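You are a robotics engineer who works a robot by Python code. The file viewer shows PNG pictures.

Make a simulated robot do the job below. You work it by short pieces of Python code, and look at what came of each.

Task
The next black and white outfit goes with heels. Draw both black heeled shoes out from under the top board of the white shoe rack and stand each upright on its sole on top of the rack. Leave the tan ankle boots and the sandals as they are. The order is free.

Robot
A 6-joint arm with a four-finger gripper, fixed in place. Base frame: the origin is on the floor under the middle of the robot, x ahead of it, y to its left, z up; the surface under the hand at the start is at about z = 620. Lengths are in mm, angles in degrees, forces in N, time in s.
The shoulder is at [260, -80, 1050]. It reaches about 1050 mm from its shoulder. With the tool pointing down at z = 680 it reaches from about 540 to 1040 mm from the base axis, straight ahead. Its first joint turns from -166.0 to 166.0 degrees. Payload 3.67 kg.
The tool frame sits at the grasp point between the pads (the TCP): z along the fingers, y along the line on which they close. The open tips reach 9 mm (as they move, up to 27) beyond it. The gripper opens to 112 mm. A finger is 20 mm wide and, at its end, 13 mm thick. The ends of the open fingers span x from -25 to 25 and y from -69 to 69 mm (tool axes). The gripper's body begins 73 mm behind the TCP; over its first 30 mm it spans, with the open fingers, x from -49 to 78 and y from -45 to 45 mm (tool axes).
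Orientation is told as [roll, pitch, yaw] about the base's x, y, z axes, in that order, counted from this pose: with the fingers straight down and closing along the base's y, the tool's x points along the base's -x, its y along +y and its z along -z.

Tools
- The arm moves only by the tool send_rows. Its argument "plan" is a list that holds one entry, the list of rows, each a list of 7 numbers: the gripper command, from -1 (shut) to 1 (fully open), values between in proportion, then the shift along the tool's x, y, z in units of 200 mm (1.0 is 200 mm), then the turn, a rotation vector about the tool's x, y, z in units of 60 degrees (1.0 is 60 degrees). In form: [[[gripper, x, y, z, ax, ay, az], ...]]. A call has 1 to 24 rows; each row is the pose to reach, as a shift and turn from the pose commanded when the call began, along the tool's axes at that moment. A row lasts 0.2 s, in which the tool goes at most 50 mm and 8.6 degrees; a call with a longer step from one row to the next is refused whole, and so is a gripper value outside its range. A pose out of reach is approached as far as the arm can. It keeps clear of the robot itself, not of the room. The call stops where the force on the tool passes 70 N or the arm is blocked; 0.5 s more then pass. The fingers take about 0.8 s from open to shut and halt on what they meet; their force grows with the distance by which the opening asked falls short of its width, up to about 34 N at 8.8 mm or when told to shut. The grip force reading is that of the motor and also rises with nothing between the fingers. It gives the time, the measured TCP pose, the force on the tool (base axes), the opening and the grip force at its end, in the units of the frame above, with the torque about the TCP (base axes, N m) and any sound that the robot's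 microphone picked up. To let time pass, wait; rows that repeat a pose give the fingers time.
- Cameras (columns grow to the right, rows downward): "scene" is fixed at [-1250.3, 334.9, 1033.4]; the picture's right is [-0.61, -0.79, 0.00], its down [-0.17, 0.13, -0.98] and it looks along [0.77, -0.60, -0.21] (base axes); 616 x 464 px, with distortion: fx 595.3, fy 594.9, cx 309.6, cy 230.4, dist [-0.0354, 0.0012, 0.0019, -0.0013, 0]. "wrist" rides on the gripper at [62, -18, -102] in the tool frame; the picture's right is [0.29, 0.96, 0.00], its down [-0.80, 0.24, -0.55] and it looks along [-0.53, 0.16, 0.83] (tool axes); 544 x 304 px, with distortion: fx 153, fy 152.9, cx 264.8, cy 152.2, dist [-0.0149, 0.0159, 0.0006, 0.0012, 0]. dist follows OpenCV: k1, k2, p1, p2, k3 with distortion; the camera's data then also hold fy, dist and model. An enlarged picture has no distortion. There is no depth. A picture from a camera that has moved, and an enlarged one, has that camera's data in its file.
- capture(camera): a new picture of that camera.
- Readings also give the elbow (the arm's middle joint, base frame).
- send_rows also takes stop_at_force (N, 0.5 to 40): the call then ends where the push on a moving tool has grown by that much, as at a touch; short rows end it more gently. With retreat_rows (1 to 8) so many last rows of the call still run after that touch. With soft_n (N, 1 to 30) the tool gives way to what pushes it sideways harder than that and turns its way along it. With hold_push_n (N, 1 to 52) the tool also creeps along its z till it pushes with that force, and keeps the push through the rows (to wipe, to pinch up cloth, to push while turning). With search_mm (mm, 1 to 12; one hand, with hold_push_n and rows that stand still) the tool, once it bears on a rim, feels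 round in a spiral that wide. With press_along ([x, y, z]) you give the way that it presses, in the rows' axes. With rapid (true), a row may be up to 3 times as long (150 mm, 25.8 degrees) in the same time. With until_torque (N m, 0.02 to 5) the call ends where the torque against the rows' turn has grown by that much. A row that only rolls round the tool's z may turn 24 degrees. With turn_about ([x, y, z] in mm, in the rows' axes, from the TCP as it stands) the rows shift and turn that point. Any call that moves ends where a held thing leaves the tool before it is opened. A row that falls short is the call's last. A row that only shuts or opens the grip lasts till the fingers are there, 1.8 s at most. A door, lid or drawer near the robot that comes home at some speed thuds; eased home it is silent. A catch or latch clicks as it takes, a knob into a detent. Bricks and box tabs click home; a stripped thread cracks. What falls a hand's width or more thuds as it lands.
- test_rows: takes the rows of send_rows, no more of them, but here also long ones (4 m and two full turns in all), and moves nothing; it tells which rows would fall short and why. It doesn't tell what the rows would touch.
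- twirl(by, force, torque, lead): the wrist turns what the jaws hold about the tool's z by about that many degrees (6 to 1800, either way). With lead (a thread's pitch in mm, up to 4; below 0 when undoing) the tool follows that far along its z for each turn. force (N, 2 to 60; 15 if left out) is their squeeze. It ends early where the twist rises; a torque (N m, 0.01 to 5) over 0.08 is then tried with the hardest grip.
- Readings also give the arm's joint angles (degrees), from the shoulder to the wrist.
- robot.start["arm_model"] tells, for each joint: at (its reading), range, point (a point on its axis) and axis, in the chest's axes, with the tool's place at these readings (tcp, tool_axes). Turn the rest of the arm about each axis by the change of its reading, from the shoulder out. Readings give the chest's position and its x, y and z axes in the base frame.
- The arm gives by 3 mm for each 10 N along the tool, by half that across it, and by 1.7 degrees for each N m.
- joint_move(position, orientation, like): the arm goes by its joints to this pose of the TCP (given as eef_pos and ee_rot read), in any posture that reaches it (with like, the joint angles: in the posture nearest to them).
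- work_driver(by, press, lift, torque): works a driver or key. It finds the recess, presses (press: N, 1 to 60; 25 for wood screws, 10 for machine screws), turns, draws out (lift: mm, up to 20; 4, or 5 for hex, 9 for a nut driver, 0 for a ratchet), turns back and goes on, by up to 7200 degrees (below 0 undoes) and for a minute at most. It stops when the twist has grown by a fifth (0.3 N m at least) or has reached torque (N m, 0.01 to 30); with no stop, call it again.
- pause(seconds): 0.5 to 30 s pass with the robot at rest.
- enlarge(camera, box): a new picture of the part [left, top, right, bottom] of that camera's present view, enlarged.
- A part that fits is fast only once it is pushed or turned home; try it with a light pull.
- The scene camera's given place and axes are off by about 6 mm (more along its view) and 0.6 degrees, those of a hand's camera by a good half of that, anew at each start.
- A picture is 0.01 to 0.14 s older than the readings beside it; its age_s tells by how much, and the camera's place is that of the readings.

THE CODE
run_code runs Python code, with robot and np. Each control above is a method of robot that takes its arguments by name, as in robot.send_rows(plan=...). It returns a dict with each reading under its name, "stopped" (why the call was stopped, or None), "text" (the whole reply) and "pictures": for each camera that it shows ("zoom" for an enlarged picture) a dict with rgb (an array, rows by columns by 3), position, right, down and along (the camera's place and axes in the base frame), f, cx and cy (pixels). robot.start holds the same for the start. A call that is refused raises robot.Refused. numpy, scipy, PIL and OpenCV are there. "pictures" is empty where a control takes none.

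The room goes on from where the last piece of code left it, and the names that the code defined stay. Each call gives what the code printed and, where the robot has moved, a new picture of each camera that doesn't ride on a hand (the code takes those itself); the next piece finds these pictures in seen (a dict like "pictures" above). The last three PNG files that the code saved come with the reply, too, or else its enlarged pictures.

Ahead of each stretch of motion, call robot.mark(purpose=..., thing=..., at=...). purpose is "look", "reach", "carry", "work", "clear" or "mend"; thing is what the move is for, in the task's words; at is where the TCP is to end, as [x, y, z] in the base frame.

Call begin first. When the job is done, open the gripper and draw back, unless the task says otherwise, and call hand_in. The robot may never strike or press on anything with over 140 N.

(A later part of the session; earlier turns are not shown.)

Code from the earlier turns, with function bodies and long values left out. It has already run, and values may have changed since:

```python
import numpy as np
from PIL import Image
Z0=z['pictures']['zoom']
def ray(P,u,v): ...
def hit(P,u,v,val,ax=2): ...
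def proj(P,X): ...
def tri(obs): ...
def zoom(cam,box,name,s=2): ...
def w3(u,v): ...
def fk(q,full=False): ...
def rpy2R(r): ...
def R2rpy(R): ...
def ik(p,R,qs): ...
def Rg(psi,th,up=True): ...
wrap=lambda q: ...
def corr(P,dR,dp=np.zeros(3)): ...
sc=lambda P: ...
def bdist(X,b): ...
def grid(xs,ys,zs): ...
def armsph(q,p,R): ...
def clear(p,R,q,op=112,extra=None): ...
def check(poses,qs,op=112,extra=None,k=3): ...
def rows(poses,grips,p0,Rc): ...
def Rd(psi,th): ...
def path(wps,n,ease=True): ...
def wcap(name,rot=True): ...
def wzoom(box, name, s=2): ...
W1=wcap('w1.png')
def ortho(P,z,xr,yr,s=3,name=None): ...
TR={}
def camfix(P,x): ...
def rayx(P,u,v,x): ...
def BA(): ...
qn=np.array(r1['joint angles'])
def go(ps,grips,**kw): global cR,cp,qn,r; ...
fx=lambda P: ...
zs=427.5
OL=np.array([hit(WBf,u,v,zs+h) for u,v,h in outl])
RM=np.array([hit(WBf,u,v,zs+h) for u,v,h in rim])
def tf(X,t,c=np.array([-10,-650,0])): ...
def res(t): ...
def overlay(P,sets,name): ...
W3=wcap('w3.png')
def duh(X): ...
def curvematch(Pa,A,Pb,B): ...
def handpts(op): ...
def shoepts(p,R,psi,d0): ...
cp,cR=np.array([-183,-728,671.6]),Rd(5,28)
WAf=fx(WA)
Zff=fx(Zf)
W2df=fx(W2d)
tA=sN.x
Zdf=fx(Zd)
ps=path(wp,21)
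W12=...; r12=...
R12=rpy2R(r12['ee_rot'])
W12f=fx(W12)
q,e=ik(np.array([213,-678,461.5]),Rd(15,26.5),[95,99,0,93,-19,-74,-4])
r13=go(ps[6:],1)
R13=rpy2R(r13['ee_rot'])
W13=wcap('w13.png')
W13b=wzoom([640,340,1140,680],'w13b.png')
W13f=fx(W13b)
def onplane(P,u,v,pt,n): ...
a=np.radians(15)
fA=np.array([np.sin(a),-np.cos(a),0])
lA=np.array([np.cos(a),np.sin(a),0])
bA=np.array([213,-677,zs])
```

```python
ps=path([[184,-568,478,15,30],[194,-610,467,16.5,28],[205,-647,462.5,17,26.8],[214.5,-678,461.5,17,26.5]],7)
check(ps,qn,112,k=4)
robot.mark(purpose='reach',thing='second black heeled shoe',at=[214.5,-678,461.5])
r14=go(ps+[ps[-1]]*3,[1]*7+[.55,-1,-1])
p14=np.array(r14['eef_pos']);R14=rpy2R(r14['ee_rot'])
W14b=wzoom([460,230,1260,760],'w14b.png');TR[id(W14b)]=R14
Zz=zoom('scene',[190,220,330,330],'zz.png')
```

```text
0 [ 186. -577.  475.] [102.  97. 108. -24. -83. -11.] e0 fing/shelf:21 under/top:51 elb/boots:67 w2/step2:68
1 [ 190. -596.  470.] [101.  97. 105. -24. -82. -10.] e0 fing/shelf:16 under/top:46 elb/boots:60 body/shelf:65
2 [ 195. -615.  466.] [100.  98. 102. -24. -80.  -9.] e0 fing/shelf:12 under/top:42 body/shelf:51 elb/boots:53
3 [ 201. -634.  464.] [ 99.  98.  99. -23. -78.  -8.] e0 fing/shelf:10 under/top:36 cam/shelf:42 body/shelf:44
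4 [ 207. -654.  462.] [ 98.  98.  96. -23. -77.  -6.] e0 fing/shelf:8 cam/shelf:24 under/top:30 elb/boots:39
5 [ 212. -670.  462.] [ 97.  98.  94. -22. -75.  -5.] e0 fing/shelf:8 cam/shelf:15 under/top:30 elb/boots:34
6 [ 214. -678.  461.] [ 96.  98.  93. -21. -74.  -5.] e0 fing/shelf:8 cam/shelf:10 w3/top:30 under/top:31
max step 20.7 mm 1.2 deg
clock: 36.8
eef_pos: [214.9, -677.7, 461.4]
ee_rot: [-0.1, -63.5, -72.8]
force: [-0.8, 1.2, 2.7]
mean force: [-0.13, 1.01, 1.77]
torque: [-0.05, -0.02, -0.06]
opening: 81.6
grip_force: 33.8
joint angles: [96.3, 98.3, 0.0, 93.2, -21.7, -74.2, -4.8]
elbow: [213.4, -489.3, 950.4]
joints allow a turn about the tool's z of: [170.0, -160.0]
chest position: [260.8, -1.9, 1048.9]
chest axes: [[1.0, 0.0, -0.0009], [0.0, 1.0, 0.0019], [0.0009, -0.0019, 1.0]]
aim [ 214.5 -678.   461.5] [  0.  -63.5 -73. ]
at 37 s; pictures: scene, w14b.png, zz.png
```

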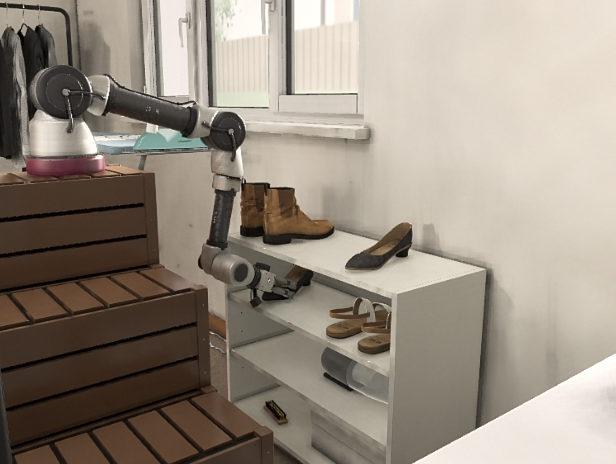

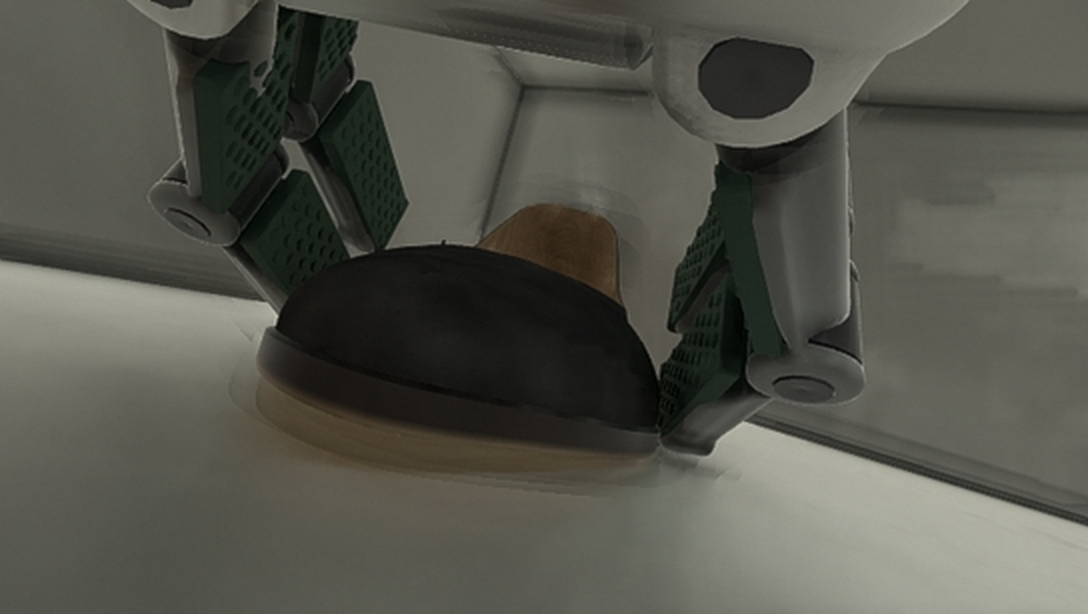

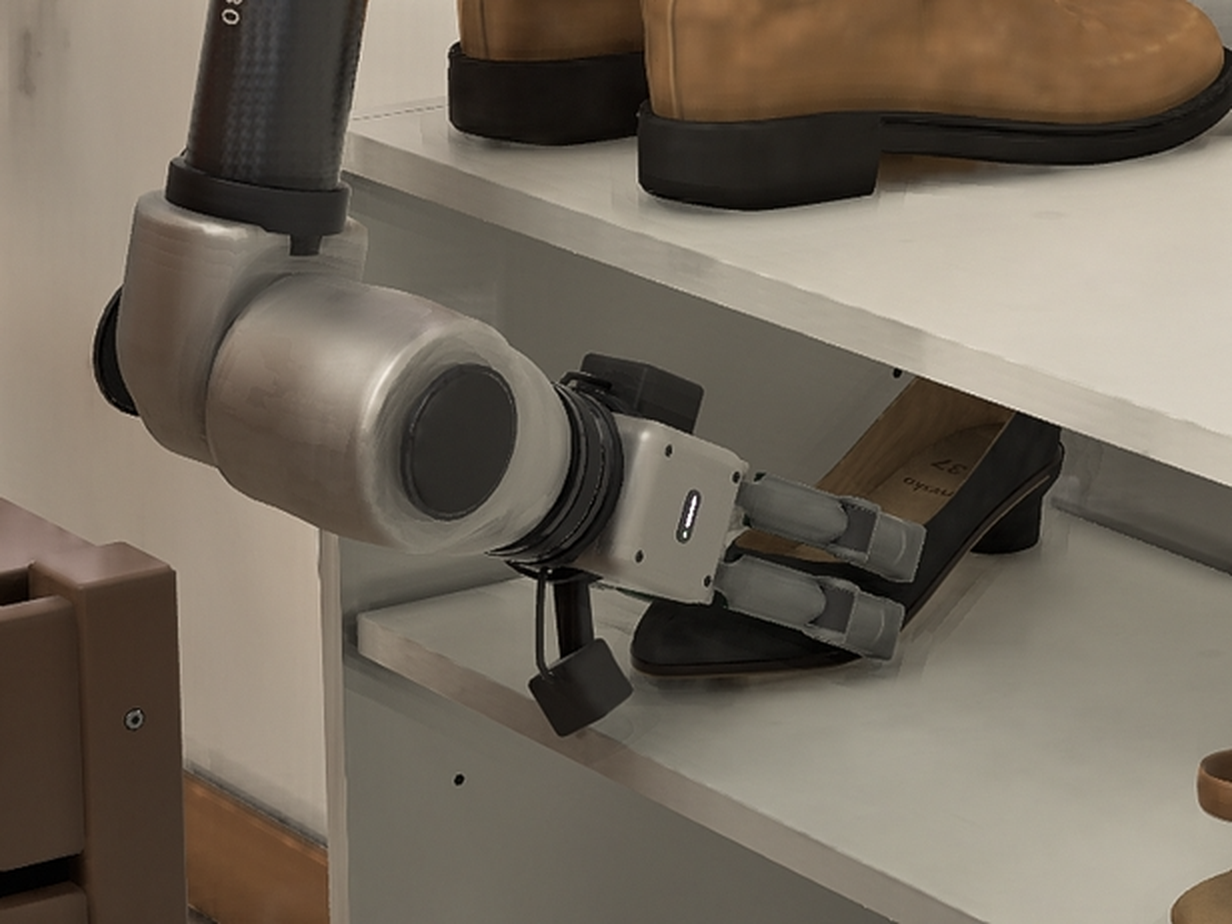

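```python
ps=path([[214.5,-678,461.5,17,26.5],[208,-657,465.5,17.2,26.5],[193,-611,465.5,17.8,26.5],[185.5,-588.5,461.7,18,26.5]],7)
check(ps,qn,81,k=3)
robot.mark(purpose='work',thing='second black heeled shoe: draw it to the shelf edge',at=[185.5,-588.5,461.7])
r15=go(ps+[ps[-1]]*2,[-1]*8+[.82])
p15=np.array(r15['eef_pos']);R15=rpy2R(r15['ee_rot'])
W15b=wzoom([460,230,1260,760],'w15b.png');TR[id(W15b)]=R15
Z15=zoom('scene',[190,220,330,330],'z15.png')
```

```text
0 [ 212. -670.  464.] [ 97.  98.  94. -22. -75.  -5.] e0 fing/shelf:4 cam/shelf:16 under/top:28
1 [ 207. -655.  466.] [ 98.  98.  96. -23. -77.  -6.] e0 fing/shelf:6 cam/shelf:26 under/top:27
2 [ 202. -639.  466.] [ 99.  98.  98. -24. -79.  -7.] e0 fing/shelf:6 under/top:33 cam/shelf:38
3 [ 197. -623.  466.] [101.  98. 100. -25. -80.  -9.] e0 fing/shelf:6 under/top:41 body/shelf:46
4 [ 192. -607.  465.] [102.  99. 102. -27. -82. -10.] e0 fing/shelf:6 under/top:48 body/shelf:52
5 [ 188. -595.  463.] [103.  99. 103. -28. -83. -11.] e0 fing/shelf:4 under/top:56 body/shelf:57
6 [ 186. -588.  462.] [104.  99. 104. -29. -83. -12.] e0 fing/shelf:2 under/top:60 body/shelf:60
max step 16.7 mm 0.2 deg
clock: 39.2
eef_pos: [185.6, -589.1, 460.5]
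ee_rot: [-0.1, -63.5, -71.9]
force: [-0.9, -0.3, 0.0]
mean force: [-0.04, 0.15, 0.17]
torque: [-0.04, 0.01, 0.0]
opening: 101.8
grip_force: 0.2
joint angles: [104.1, 99.3, 0.0, 103.9, -28.5, -83.8, -12.1]
elbow: [159.5, -480.4, 943.1]
joints allow a turn about the tool's z of: [180.0, -160.0]
chest position: [260.8, -1.9, 1048.9]
chest axes: [[1.0, 0.0, -0.0008], [0.0, 1.0, 0.0019], [0.0008, -0.0019, 1.0]]
aim [ 185.5 -588.5  461.7] [ -0.  -63.5 -72. ]
at 39 s; pictures: scene, w15b.png, z15.png
```

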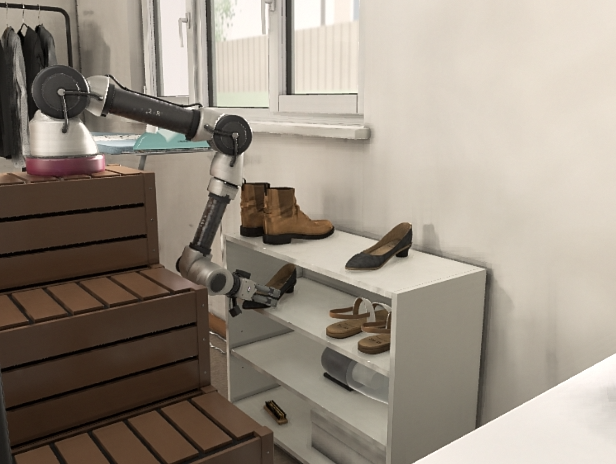

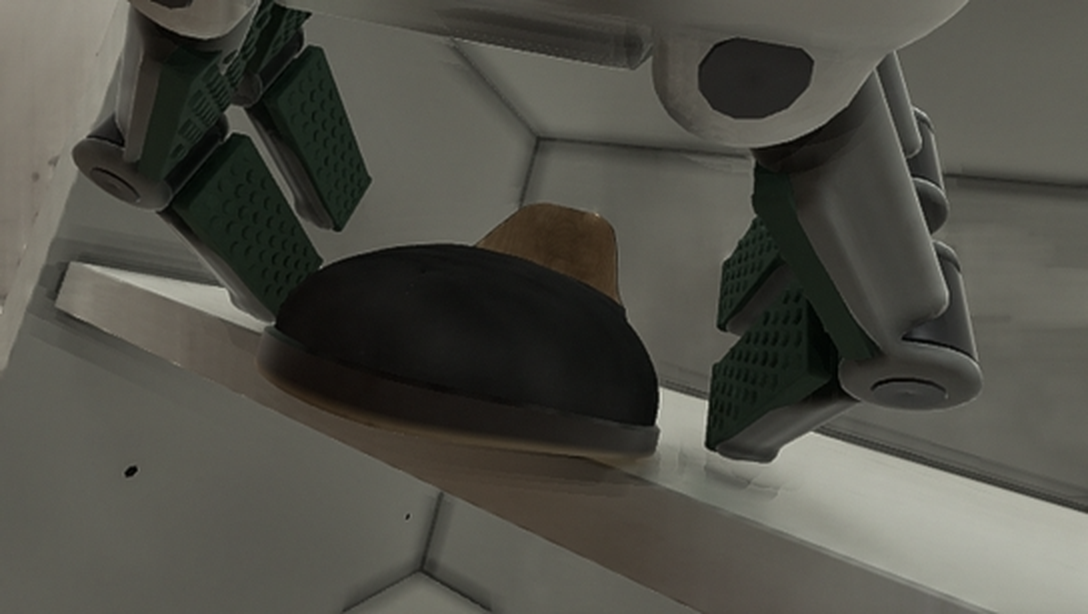

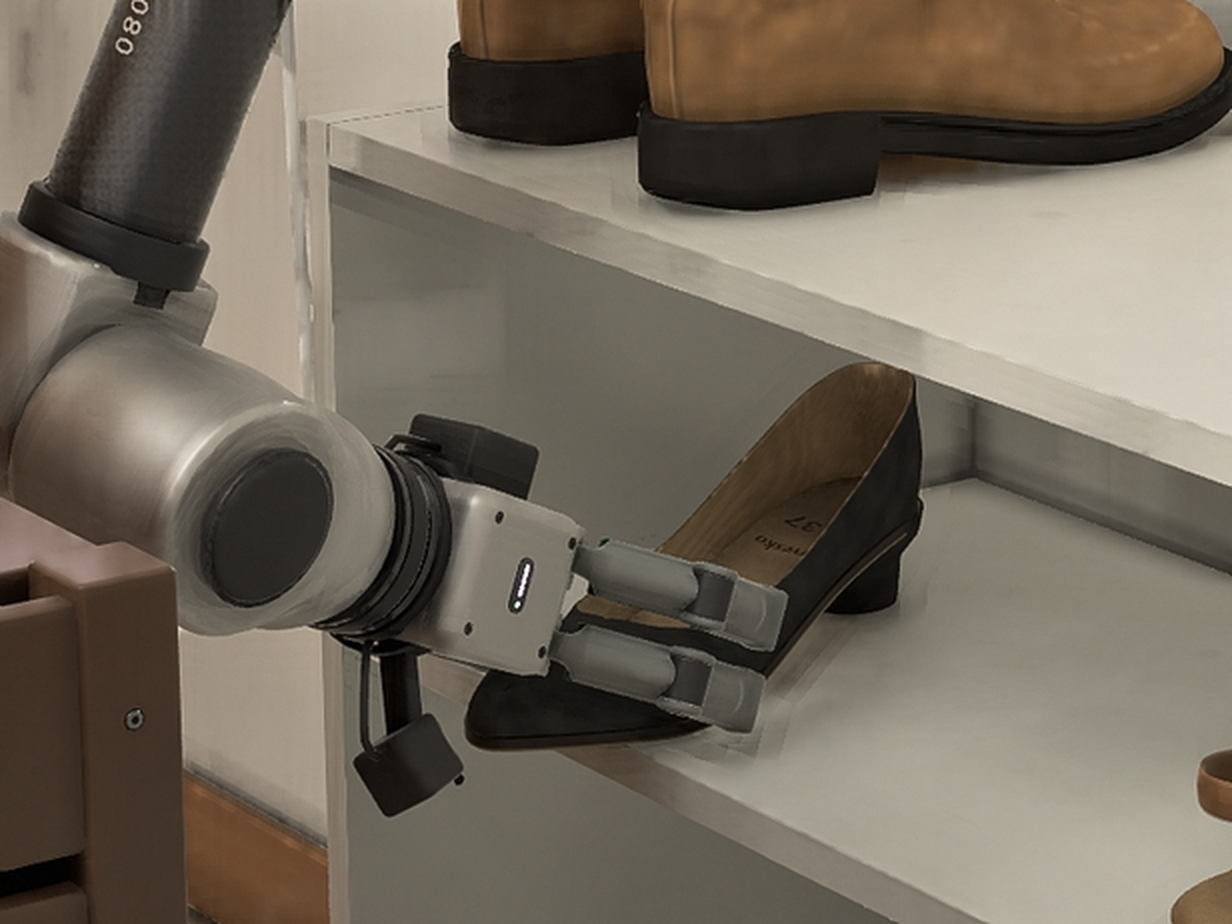

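```python
a=np.radians(18);fA=np.array([np.sin(a),-np.cos(a),0])
b=np.array([185.5,-588.7,0])
W=[(7,466,26.8),(25,473,27.3),(44,478,27.8),(59,479.5,28),(65,479.5,28)]
ps=[(b+fA*d+[0,0,z],Rd(18,th)) for d,z,th in W]
check(ps,qn,100,k=3)
robot.mark(purpose='reach',thing='second black heeled shoe: its waist',at=ps[-1][0].round(1).tolist())
r16=go(ps+[ps[-1]]*3,[.82,.82,.82,.7,.55,.3,-1,-1])
p16=np.array(r16['eef_pos']);R16=rpy2R(r16['ee_rot'])
W16b=wzoom([460,230,1260,760],'w16b.png')
Z16=zoom('scene',[200,230,330,330],'z16.png')
SH=shoepts(p16,R16,18,138)
wp1=[[*cp,18,28],[197,-628,488,18.3,28],[178,-594,500,20,29]]
ps1=path(wp1,5)
wp2=[wp1[-1],[105,-555,518,25,36],[30,-508,538,31,43],[-15,-452,555,35,45],[-30,-428,603,35,44],[-35,-425,695,33,40],[-38,-498,732,25,33],[-42,-632,716,11,28],[-45,-728,682,5,28]]
ps2=path(wp2,24)
q=check(ps1,qn,66,SH,k=4);check(ps2,q,66,SH,k=4)
```

```text
0 [ 188. -595.  466.] [103.  98. 104. -28. -83. -11.] e0 fing/shelf:9 under/top:52 body/shelf:59
1 [ 193. -612.  473.] [102.  97. 103. -26. -81. -10.] e0 fing/shelf:16 under/top:37 body/top:56
2 [ 199. -631.  478.] [100.  96. 102. -25. -78.  -8.] e0 fing/shelf:21 under/top:23 body/top:41
3 [ 204. -645.  480.] [ 99.  95. 101. -24. -76.  -7.] e0 under/top:14 fing/shelf:23 body/top:33
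4 [ 206. -651.  480.] [ 98.  95. 100. -24. -76.  -7.] e0 under/top:12 fing/shelf:23 w3/top:30
max step 19.6 mm 0.5 deg
clock: 42.0
eef_pos: [205.3, -650.1, 478.6]
ee_rot: [0.0, -61.9, -72.0]
force: [-0.7, 0.8, 0.2]
mean force: [-0.24, 0.16, 0.18]
torque: [-0.08, -0.03, 0.0]
opening: 67.2
grip_force: 33.6
joint angles: [98.5, 95.1, 0.0, 100.4, -23.9, -76.1, -7.0]
elbow: [198.1, -494.3, 969.5]
joints allow a turn about the tool's z of: [180.0, -160.0]
chest position: [260.9, -2.1, 1048.9]
chest axes: [[1.0, 0.0, -0.0009], [0.0, 1.0, 0.0021], [0.0009, -0.0021, 1.0]]
aim [ 205.6 -650.5  479.5] [  0. -62. -72.]
0 [ 203. -642.  483.] [ 99.  95. 101. -24. -77.  -8.] e0 SHOE/shelf:4 under/top:13 fing/shelf:22 body/top:31
1 [ 196. -626.  489.] [101.  94. 104. -26. -78.  -9.] e0 SHOE/shelf:10 under/top:16 fing/shelf:28 body/top:33
2 [ 189. -611.  494.] [103.  94. 107. -28. -80. -11.] e0 SHOE/shelf:15 under/top:17 fing/shelf:33 body/top:35
3 [ 182. -600.  498.] [105.  93. 109. -30. -80. -12.] e0 SHOE/shelf:19 under/top:19 body/top:36 fing/shelf:37
4 [ 178. -594.  500.] [106.  93. 110. -31. -80. -13.] e0 under/top:20 SHOE/shelf:20 body/top:37 fing/shelf:39
0 [ 165. -587.  503.] [109.  91. 111. -34. -77. -14.] e0 under/top:20 SHOE/shelf:21 body/top:35 fing/shelf:42
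1 [ 138. -573.  510.] [114.  89. 113. -40. -73. -16.] e0 SHOE/shelf:24 under/top:26 body/top:33 fing/shelf:48
2 [ 112. -559.  516.] [119.  86. 114. -45. -68. -18.] e0 SHOE/shelf:27 body/top:33 under/top:36 fing/top:47
3 [  86. -544.  523.] [124.  84. 115. -51. -63. -19.] e0 SHOE/shelf:30 body/top:39 fing/top:40 under/top:45
4 [  60. -530.  529.] [129.  82. 115. -56. -58. -19.] e0 SHOE/shelf:33 fing/top:36 body/top:47 SHOE/top:50
5 [  36. -513.  536.] [133.  80. 116. -62. -53. -19.] e0 SHOE/shelf:37 fing/top:38 SHOE/top:47 body/top:60
6 [  13. -490.  543.] [138.  78. 116. -68. -50. -19.] e0 SHOE/shelf:42 SHOE/top:43 fing/top:49 SHOE/boots:65
7 [  -8. -462.  550.] [144.  77. 117. -75. -47. -19.] e0 SHOE/top:37 SHOE/shelf:58 w2/step2:66 fing/top:68
8 [ -22. -441.  567.] [148.  75. 119. -80. -46. -18.] e0 SHOE/top:30 w3/step2:63 SHOE/step2:65 w2/step2:70
9 [ -30. -428.  602.] [151.  70. 122. -84. -46. -17.] e0 SHOE/top:33 SHOE/step2:52 cam/step2:63 body/step2:71
10 [ -32. -426.  638.] [152.  66. 125. -87. -47. -14.] e0 SHOE/top:42 SHOE/step2:49 cam/step2:64 fing/top:84
11 [ -34. -425.  675.] [153.  61. 128. -89. -48. -12.] e0 SHOE/top:50 SHOE/step2:57 cam/step2:79 SHOE/boots:88
12 [ -35. -426.  700.] [154.  59. 129. -90. -50. -10.] e0 SHOE/top:57 SHOE/step2:69 SHOE/boots:89 cam/step2:93
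13 [ -36. -446.  717.] [152.  57. 130. -87. -53.  -9.] e0 SHOE/top:47 SHOE/boots:75 SHOE/step2:90 fing/top:110
14 [ -37. -478.  729.] [148.  57. 129. -82. -56.  -7.] e0 SHOE/top:49 SHOE/boots:63 fing/top:95 fing/shoeB:115
15 [ -38. -508.  732.] [145.  58. 128. -76. -59.  -6.] e0 SHOE/top:54 SHOE/boots:60 fing/top:83 fing/boots:96
16 [ -39. -536.  730.] [141.  59. 126. -69. -61.  -5.] e0 SHOE/top:55 SHOE/boots:66 fing/top:76 fing/boots:78
17 [ -40. -566.  727.] [137.  60. 124. -63. -62.  -4.] e0 SHOE/top:53 SHOE/boots:71 fing/boots:71 fing/shoeB:72
18 [ -41. -596.  722.] [133.  62. 121. -56. -63.  -3.] e0 SHOE/top:51 SHOE/shoeB:66 fing/shoeB:67 fing/top:69
19 [ -42. -627.  717.] [130.  63. 118. -51. -63.  -1.] e0 SHOE/top:46 SHOE/shoeB:53 fing/shoeB:63 fing/top:63
20 [ -43. -658.  710.] [127.  65. 114. -46. -61.   1.] e0 SHOE/top:38 SHOE/shoeB:50 fing/top:56 fing/shoeB:58
21 [ -44. -689.  698.] [124.  67. 109. -42. -59.   3.] e0 SHOE/top:27 fing/top:45 SHOE/shoeB:51 fing/shoeB:52
22 [ -45. -715.  688.] [122.  69. 105. -39. -57.   4.] e0 SHOE/top:16 fing/top:34 cam/top:44 fing/shoeB:47
23 [ -45. -728.  682.] [121.  70. 102. -38. -56.   5.] e0 SHOE/top:11 fing/top:28 cam/top:38 fing/shoeB:46
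at 42 s; pictures: scene, w16b.png, z16.png
```

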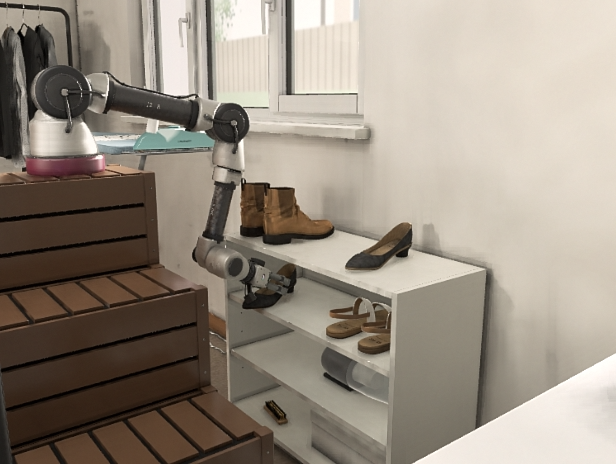

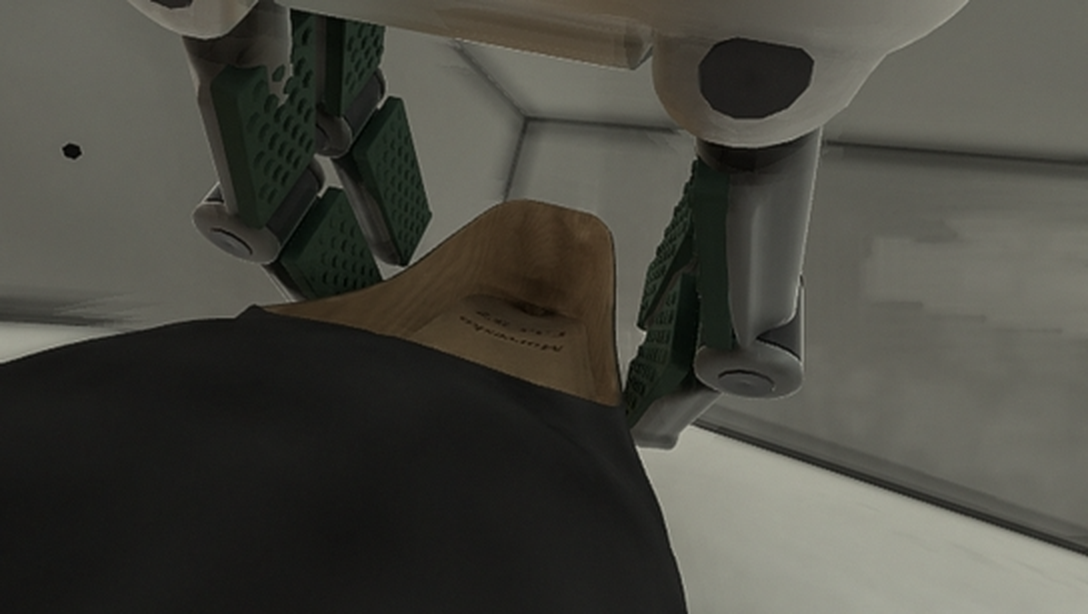

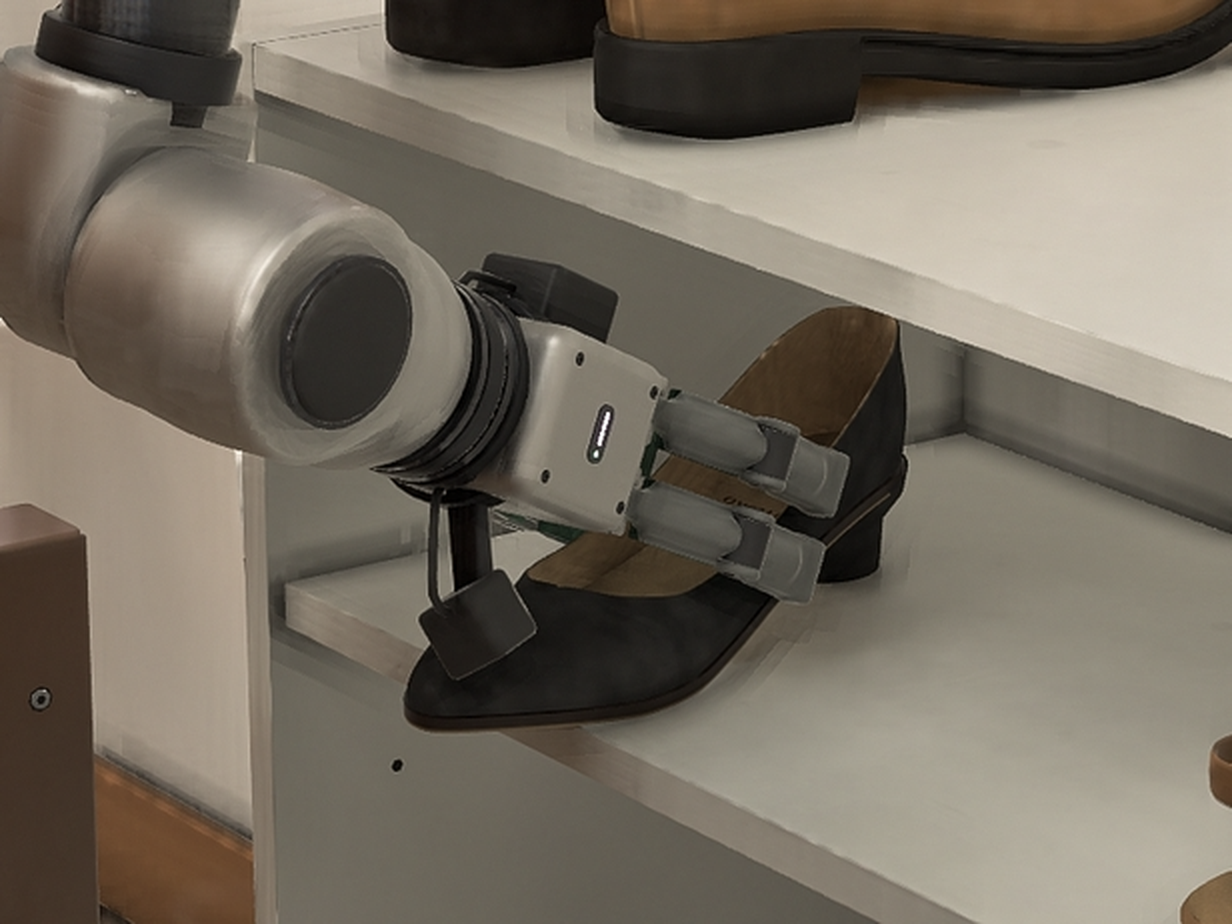

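```python
robot.mark(purpose='carry',thing='second black heeled shoe',at=[-45,-728,670.5])
r17=go(ps1,-1)
W17b=wzoom([460,230,1260,760],'w17b.png')
print(robot.test_rows(plan=[rows(ps2,-1,cp,cR)])['text'])
```

```text
max step 18.2 mm 0.8 deg
clock: 43.4
eef_pos: [178.6, -593.8, 500.2]
ee_rot: [0.2, -61.1, -70.3]
force: [-0.6, -0.4, -1.5]
torque: [0.02, 0.02, 0.0]
opening: 67.2
grip_force: 33.5
joint angles: [106.2, 92.4, 0.0, 110.1, -31.7, -80.0, -13.2]
elbow: [142.5, -484.9, 993.5]
joints allow a turn about the tool's z of: [180.0, -150.0]
chest position: [260.8, -2.0, 1048.9]
chest axes: [[1.0, 0.0002, -0.0008], [-0.0002, 1.0, 0.002], [0.0008, -0.002, 1.0]]
aim [ 178. -594.  500.] [ -0. -61. -70.]
max step 38.0 mm 4.2 deg
every row is in reach
at 43 s; pictures: scene, w17b.png
```

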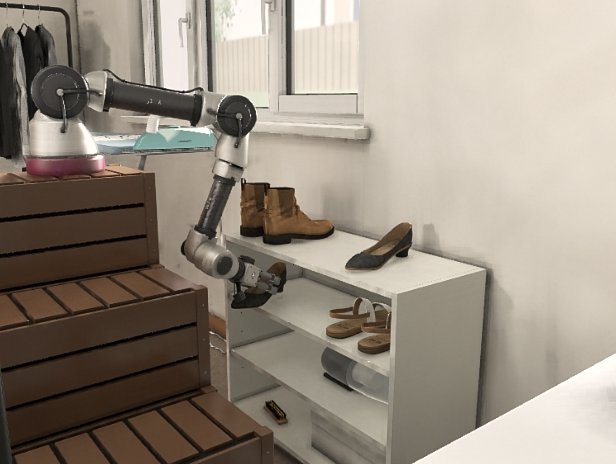

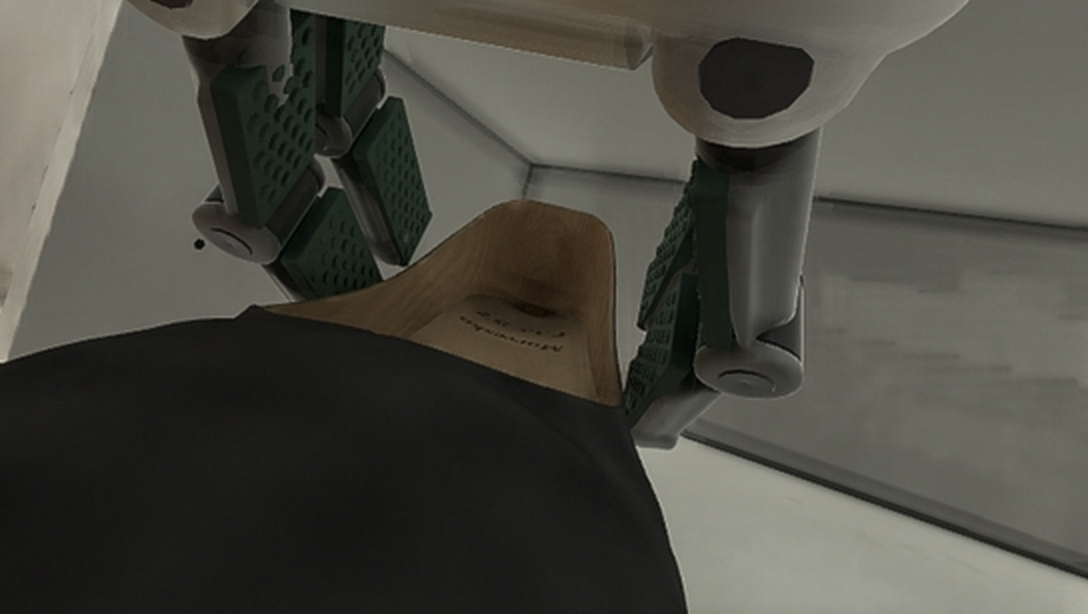

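```python
r18=go(ps2,-1)
W18b=wzoom([460,230,1260,760],'w18b.png')
Z18=zoom('scene',[270,170,430,290],'z18.png')
```

```text
max step 38.0 mm 4.2 deg
clock: 48.5
eef_pos: [-44.1, -728.6, 681.3]
ee_rot: [0.1, -61.6, -85.0]
force: [-0.5, 0.5, -2.9]
torque: [0.04, 0.01, 0.02]
opening: 67.2
grip_force: 33.3
joint angles: [120.7, 70.0, 0.0, 102.7, -38.5, -56.0, 5.3]
elbow: [51.1, -434.6, 1158.2]
joints allow a turn about the tool's z of: [160.0, -170.0]
chest position: [260.5, -2.2, 1049.0]
chest axes: [[1.0, 0.0, -0.0006], [0.0, 1.0, 0.0022], [0.0006, -0.0022, 1.0]]
aim [ -45. -728.  682.] [ -0. -62. -85.]
at 49 s; pictures: scene, w18b.png, z18.png
```

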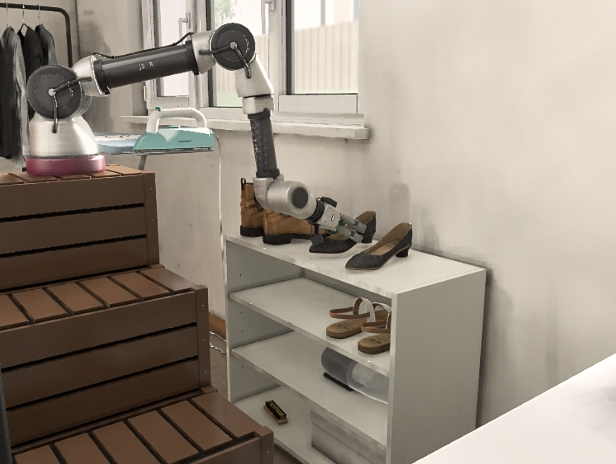

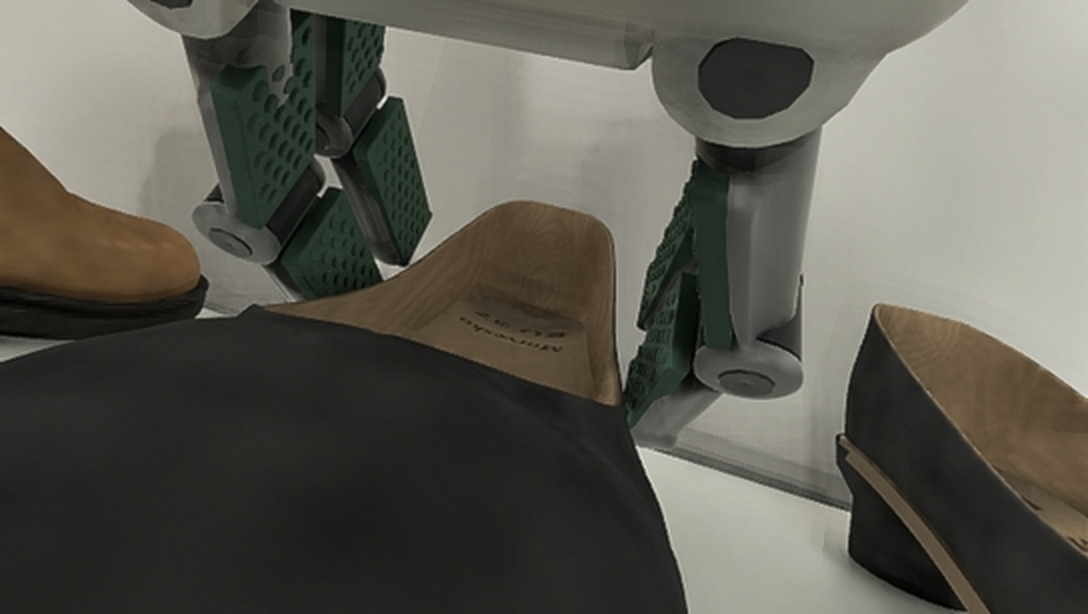

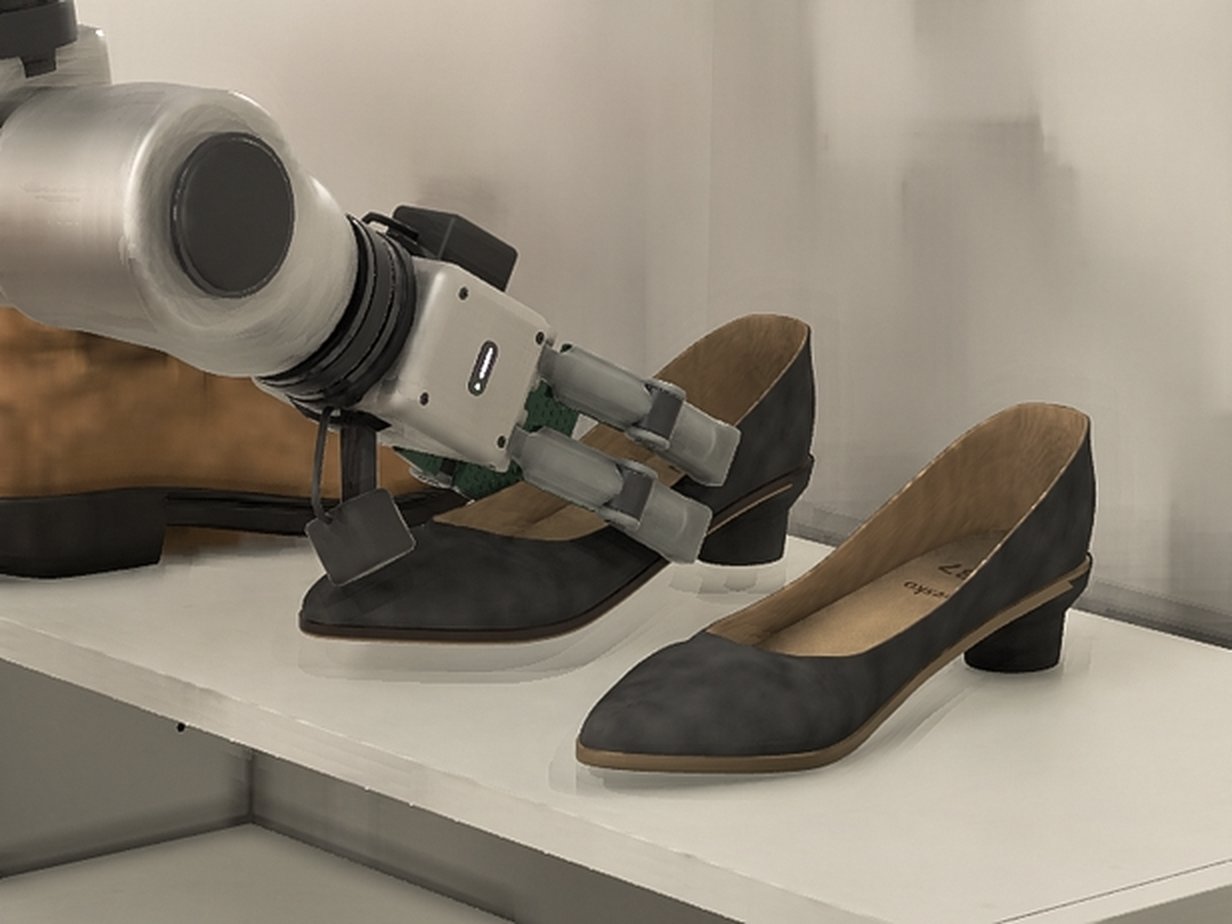

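```python
ps=[(np.array([-45,-728,z],float),Rd(5,28)) for z in (678,674.5,672,670.5,670.5,670.5)]
r19=go(ps[:5],-1)
Z19=zoom('scene',[295,195,395,275],'z19.png')
```

```text
max step 4.0 mm 0.0 deg
clock: 49.6
eef_pos: [-44.9, -728.2, 669.6]
ee_rot: [0.0, -62.0, -84.9]
force: [1.4, 0.9, -0.6]
torque: [-0.15, -0.06, 0.03]
opening: 67.2
grip_force: 33.4
joint angles: [120.8, 71.5, 0.0, 101.6, -38.4, -56.6, 4.9]
elbow: [49.6, -433.1, 1144.6]
joints allow a turn about the tool's z of: [160.0, -170.0]
chest position: [260.5, -2.1, 1049.0]
chest axes: [[1.0, 0.0, -0.0006], [0.0, 1.0, 0.0021], [0.0006, -0.0021, 1.0]]
aim [ -45.  -728.   670.5] [ -0. -62. -85.]
at 50 s; pictures: scene, z19.png
```

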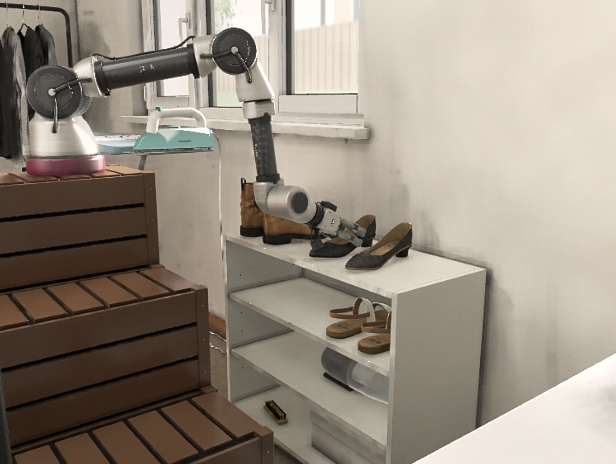

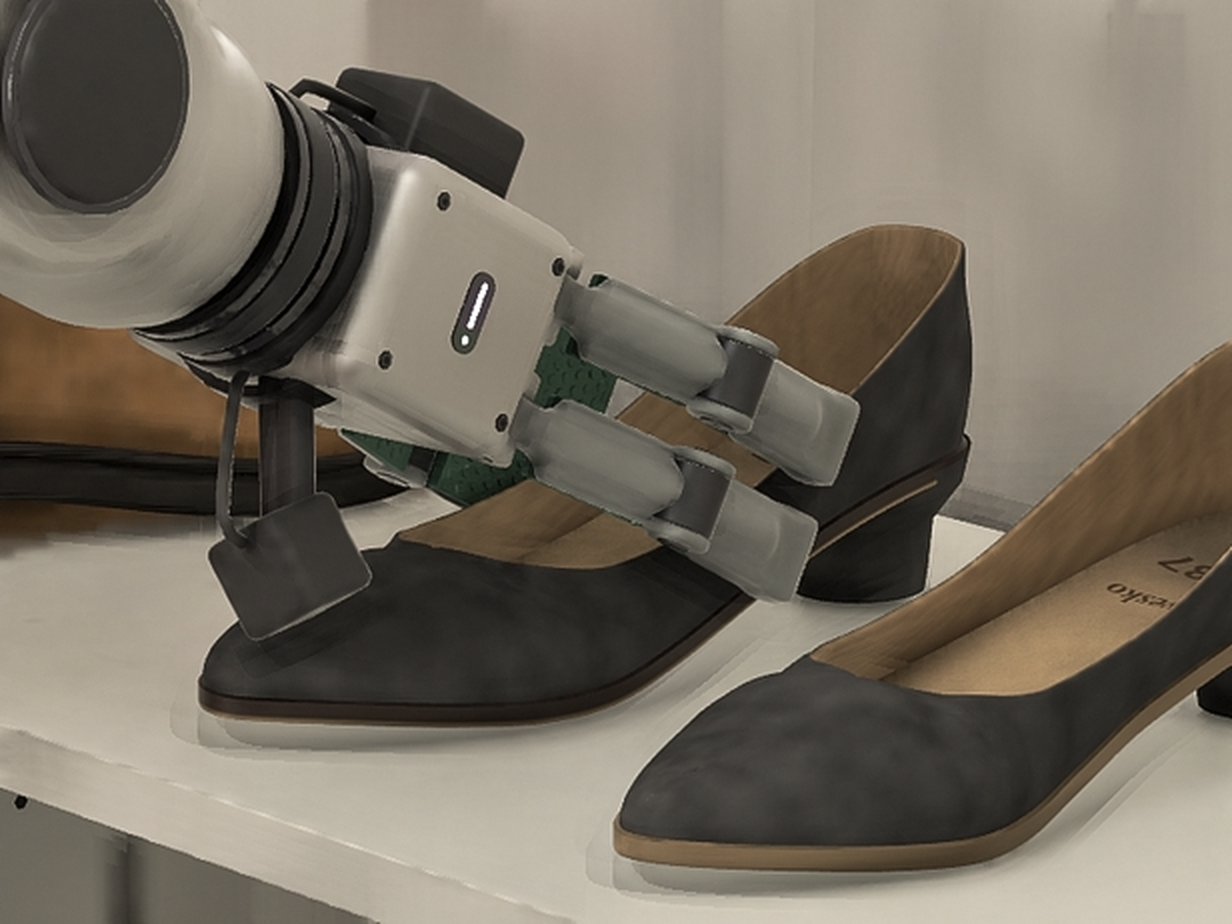

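```python
pd=(np.array([-45,-728,669.5]),Rd(5,28))
ps=path([[-45,-728,669.5,5,28],[-49,-682,697,5,29],[-55,-615,740,5,31],[-60,-560,785,5,34]],7)
check(ps,qn,112,k=3)
robot.mark(purpose='clear',thing='second black heeled shoe, on top of the rack',at=[-60,-560,785])
r20=go([pd,pd]+ps,[-1,.65,.8]+[1]*6)
z=robot.enlarge(camera='scene',box=[210,160,500,380])['pictures']['zoom']
im=Image.new('RGB',(1232,462));im.paste(Image.fromarray(Z0['rgb']),(0,0));im.paste(Image.fromarray(z['rgb']),(616,0));im.save('cmp.png')
Z20=zoom('scene',[290,190,430,290],'z20.png')
W20=wcap('w20.png')
```

```text
0 [ -46. -712.  679.] [122.  70. 104. -39. -57.   4.] e0 fing/shoeB:23 fing/top:32 cam/top:36
1 [ -49. -681.  697.] [124.  67. 110. -40. -58.   2.] e0 fing/shoeB:29 fing/top:51 cam/top:58
2 [ -52. -651.  716.] [126.  63. 116. -41. -59.   1.] e0 fing/shoeB:39 fing/boots:62 fing/top:70
3 [ -55. -621.  736.] [128.  59. 121. -43. -59.  -0.] e0 fing/shoeB:54 fing/boots:65 fing/top:90
4 [ -57. -592.  757.] [131.  55. 126. -46. -58.  -1.] e0 fing/boots:70 fing/shoeB:74 fing/top:111
5 [ -59. -571.  776.] [133.  52. 129. -48. -57.  -1.] e0 fing/boots:73 fing/shoeB:93 w2/step3:123
6 [ -60. -560.  785.] [134.  50. 131. -49. -56.  -0.] e0 fing/boots:76 fing/shoeB:105 w2/step3:120
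max step 36.3 mm 1.3 deg
clock: 52.2
eef_pos: [-58.1, -558.6, 784.5]
ee_rot: [0.1, -55.9, -85.0]
force: [0.8, -0.3, 0.3]
torque: [0.01, 0.0, -0.01]
opening: 111.6
grip_force: 0.1
joint angles: [134.1, 49.4, 0.0, 131.0, -49.0, -56.3, -0.3]
elbow: [16.6, -326.4, 1296.4]
joints allow a turn about the tool's z of: [170.0, -170.0]
chest position: [260.5, -1.4, 1049.0]
chest axes: [[1.0, 0.0, -0.0006], [0.0, 1.0, 0.0014], [0.0006, -0.0014, 1.0]]
aim [ -60. -560.  785.] [  0. -56. -85.]
at 52 s; pictures: scene, cmp.png, z20.png, w20.png
```

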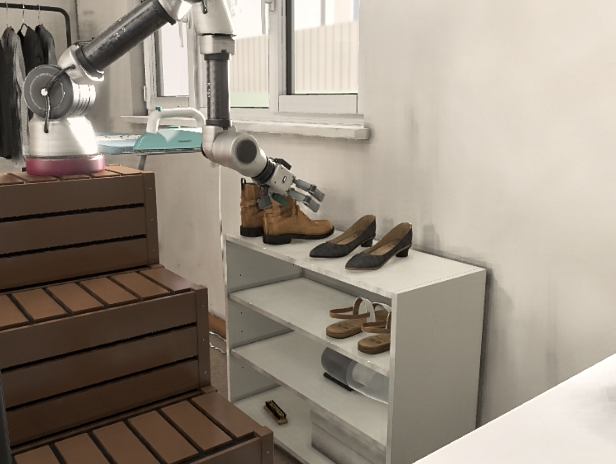

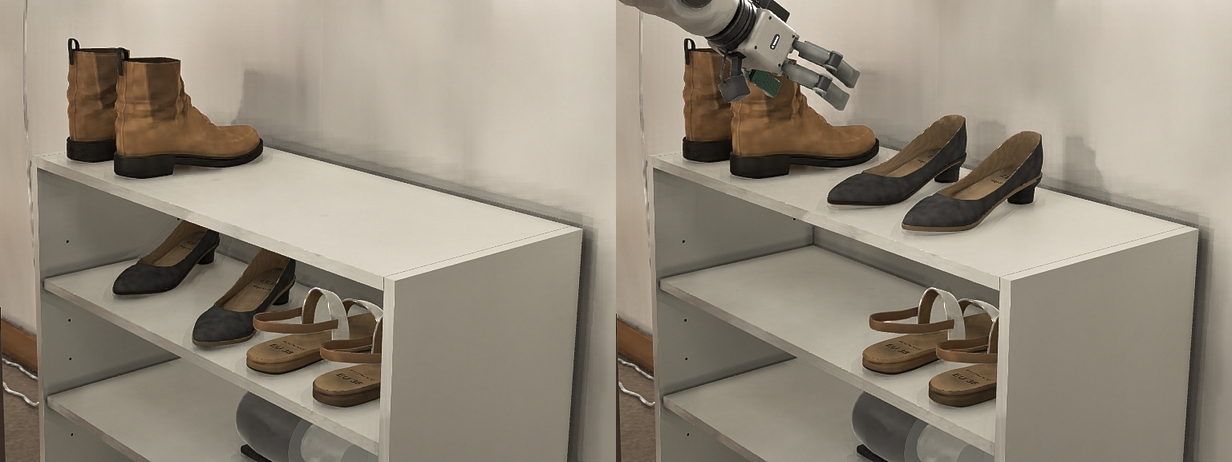

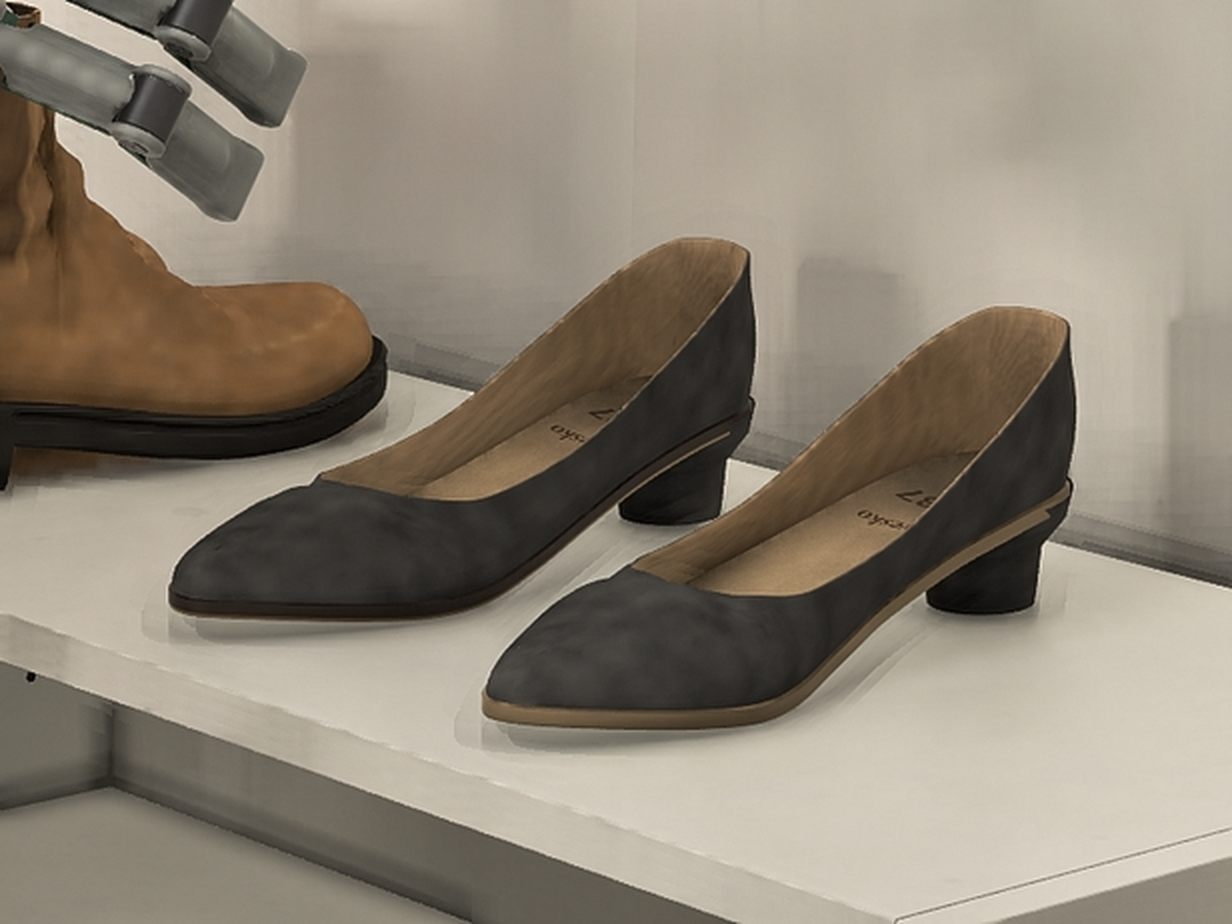

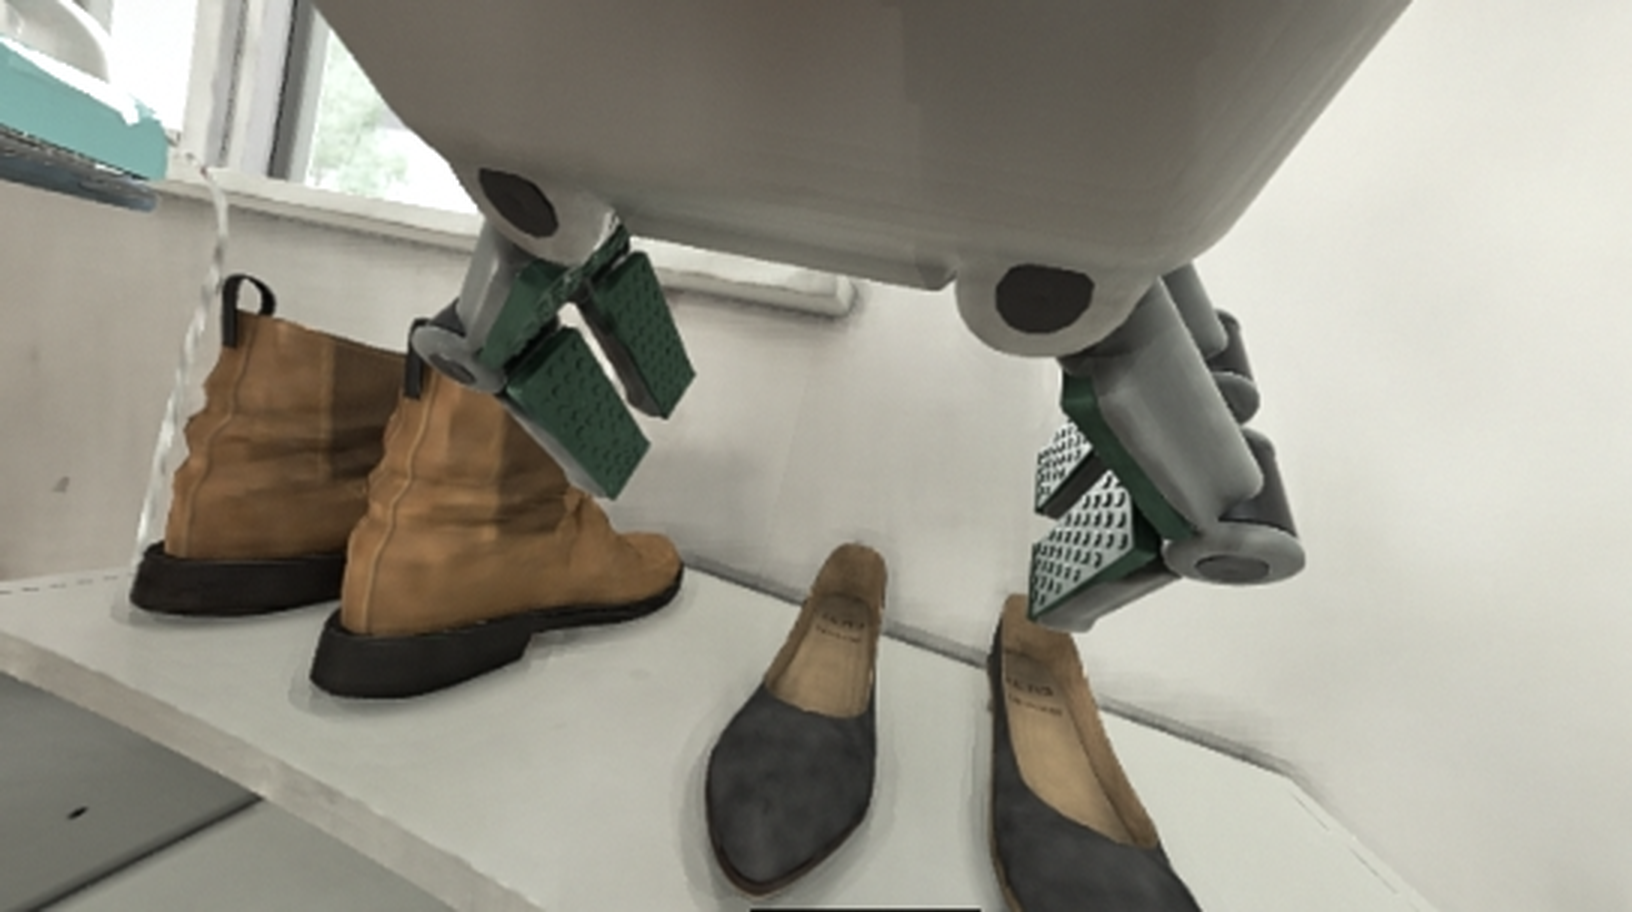

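Request:
hand_in()

```text
Handed in.
```

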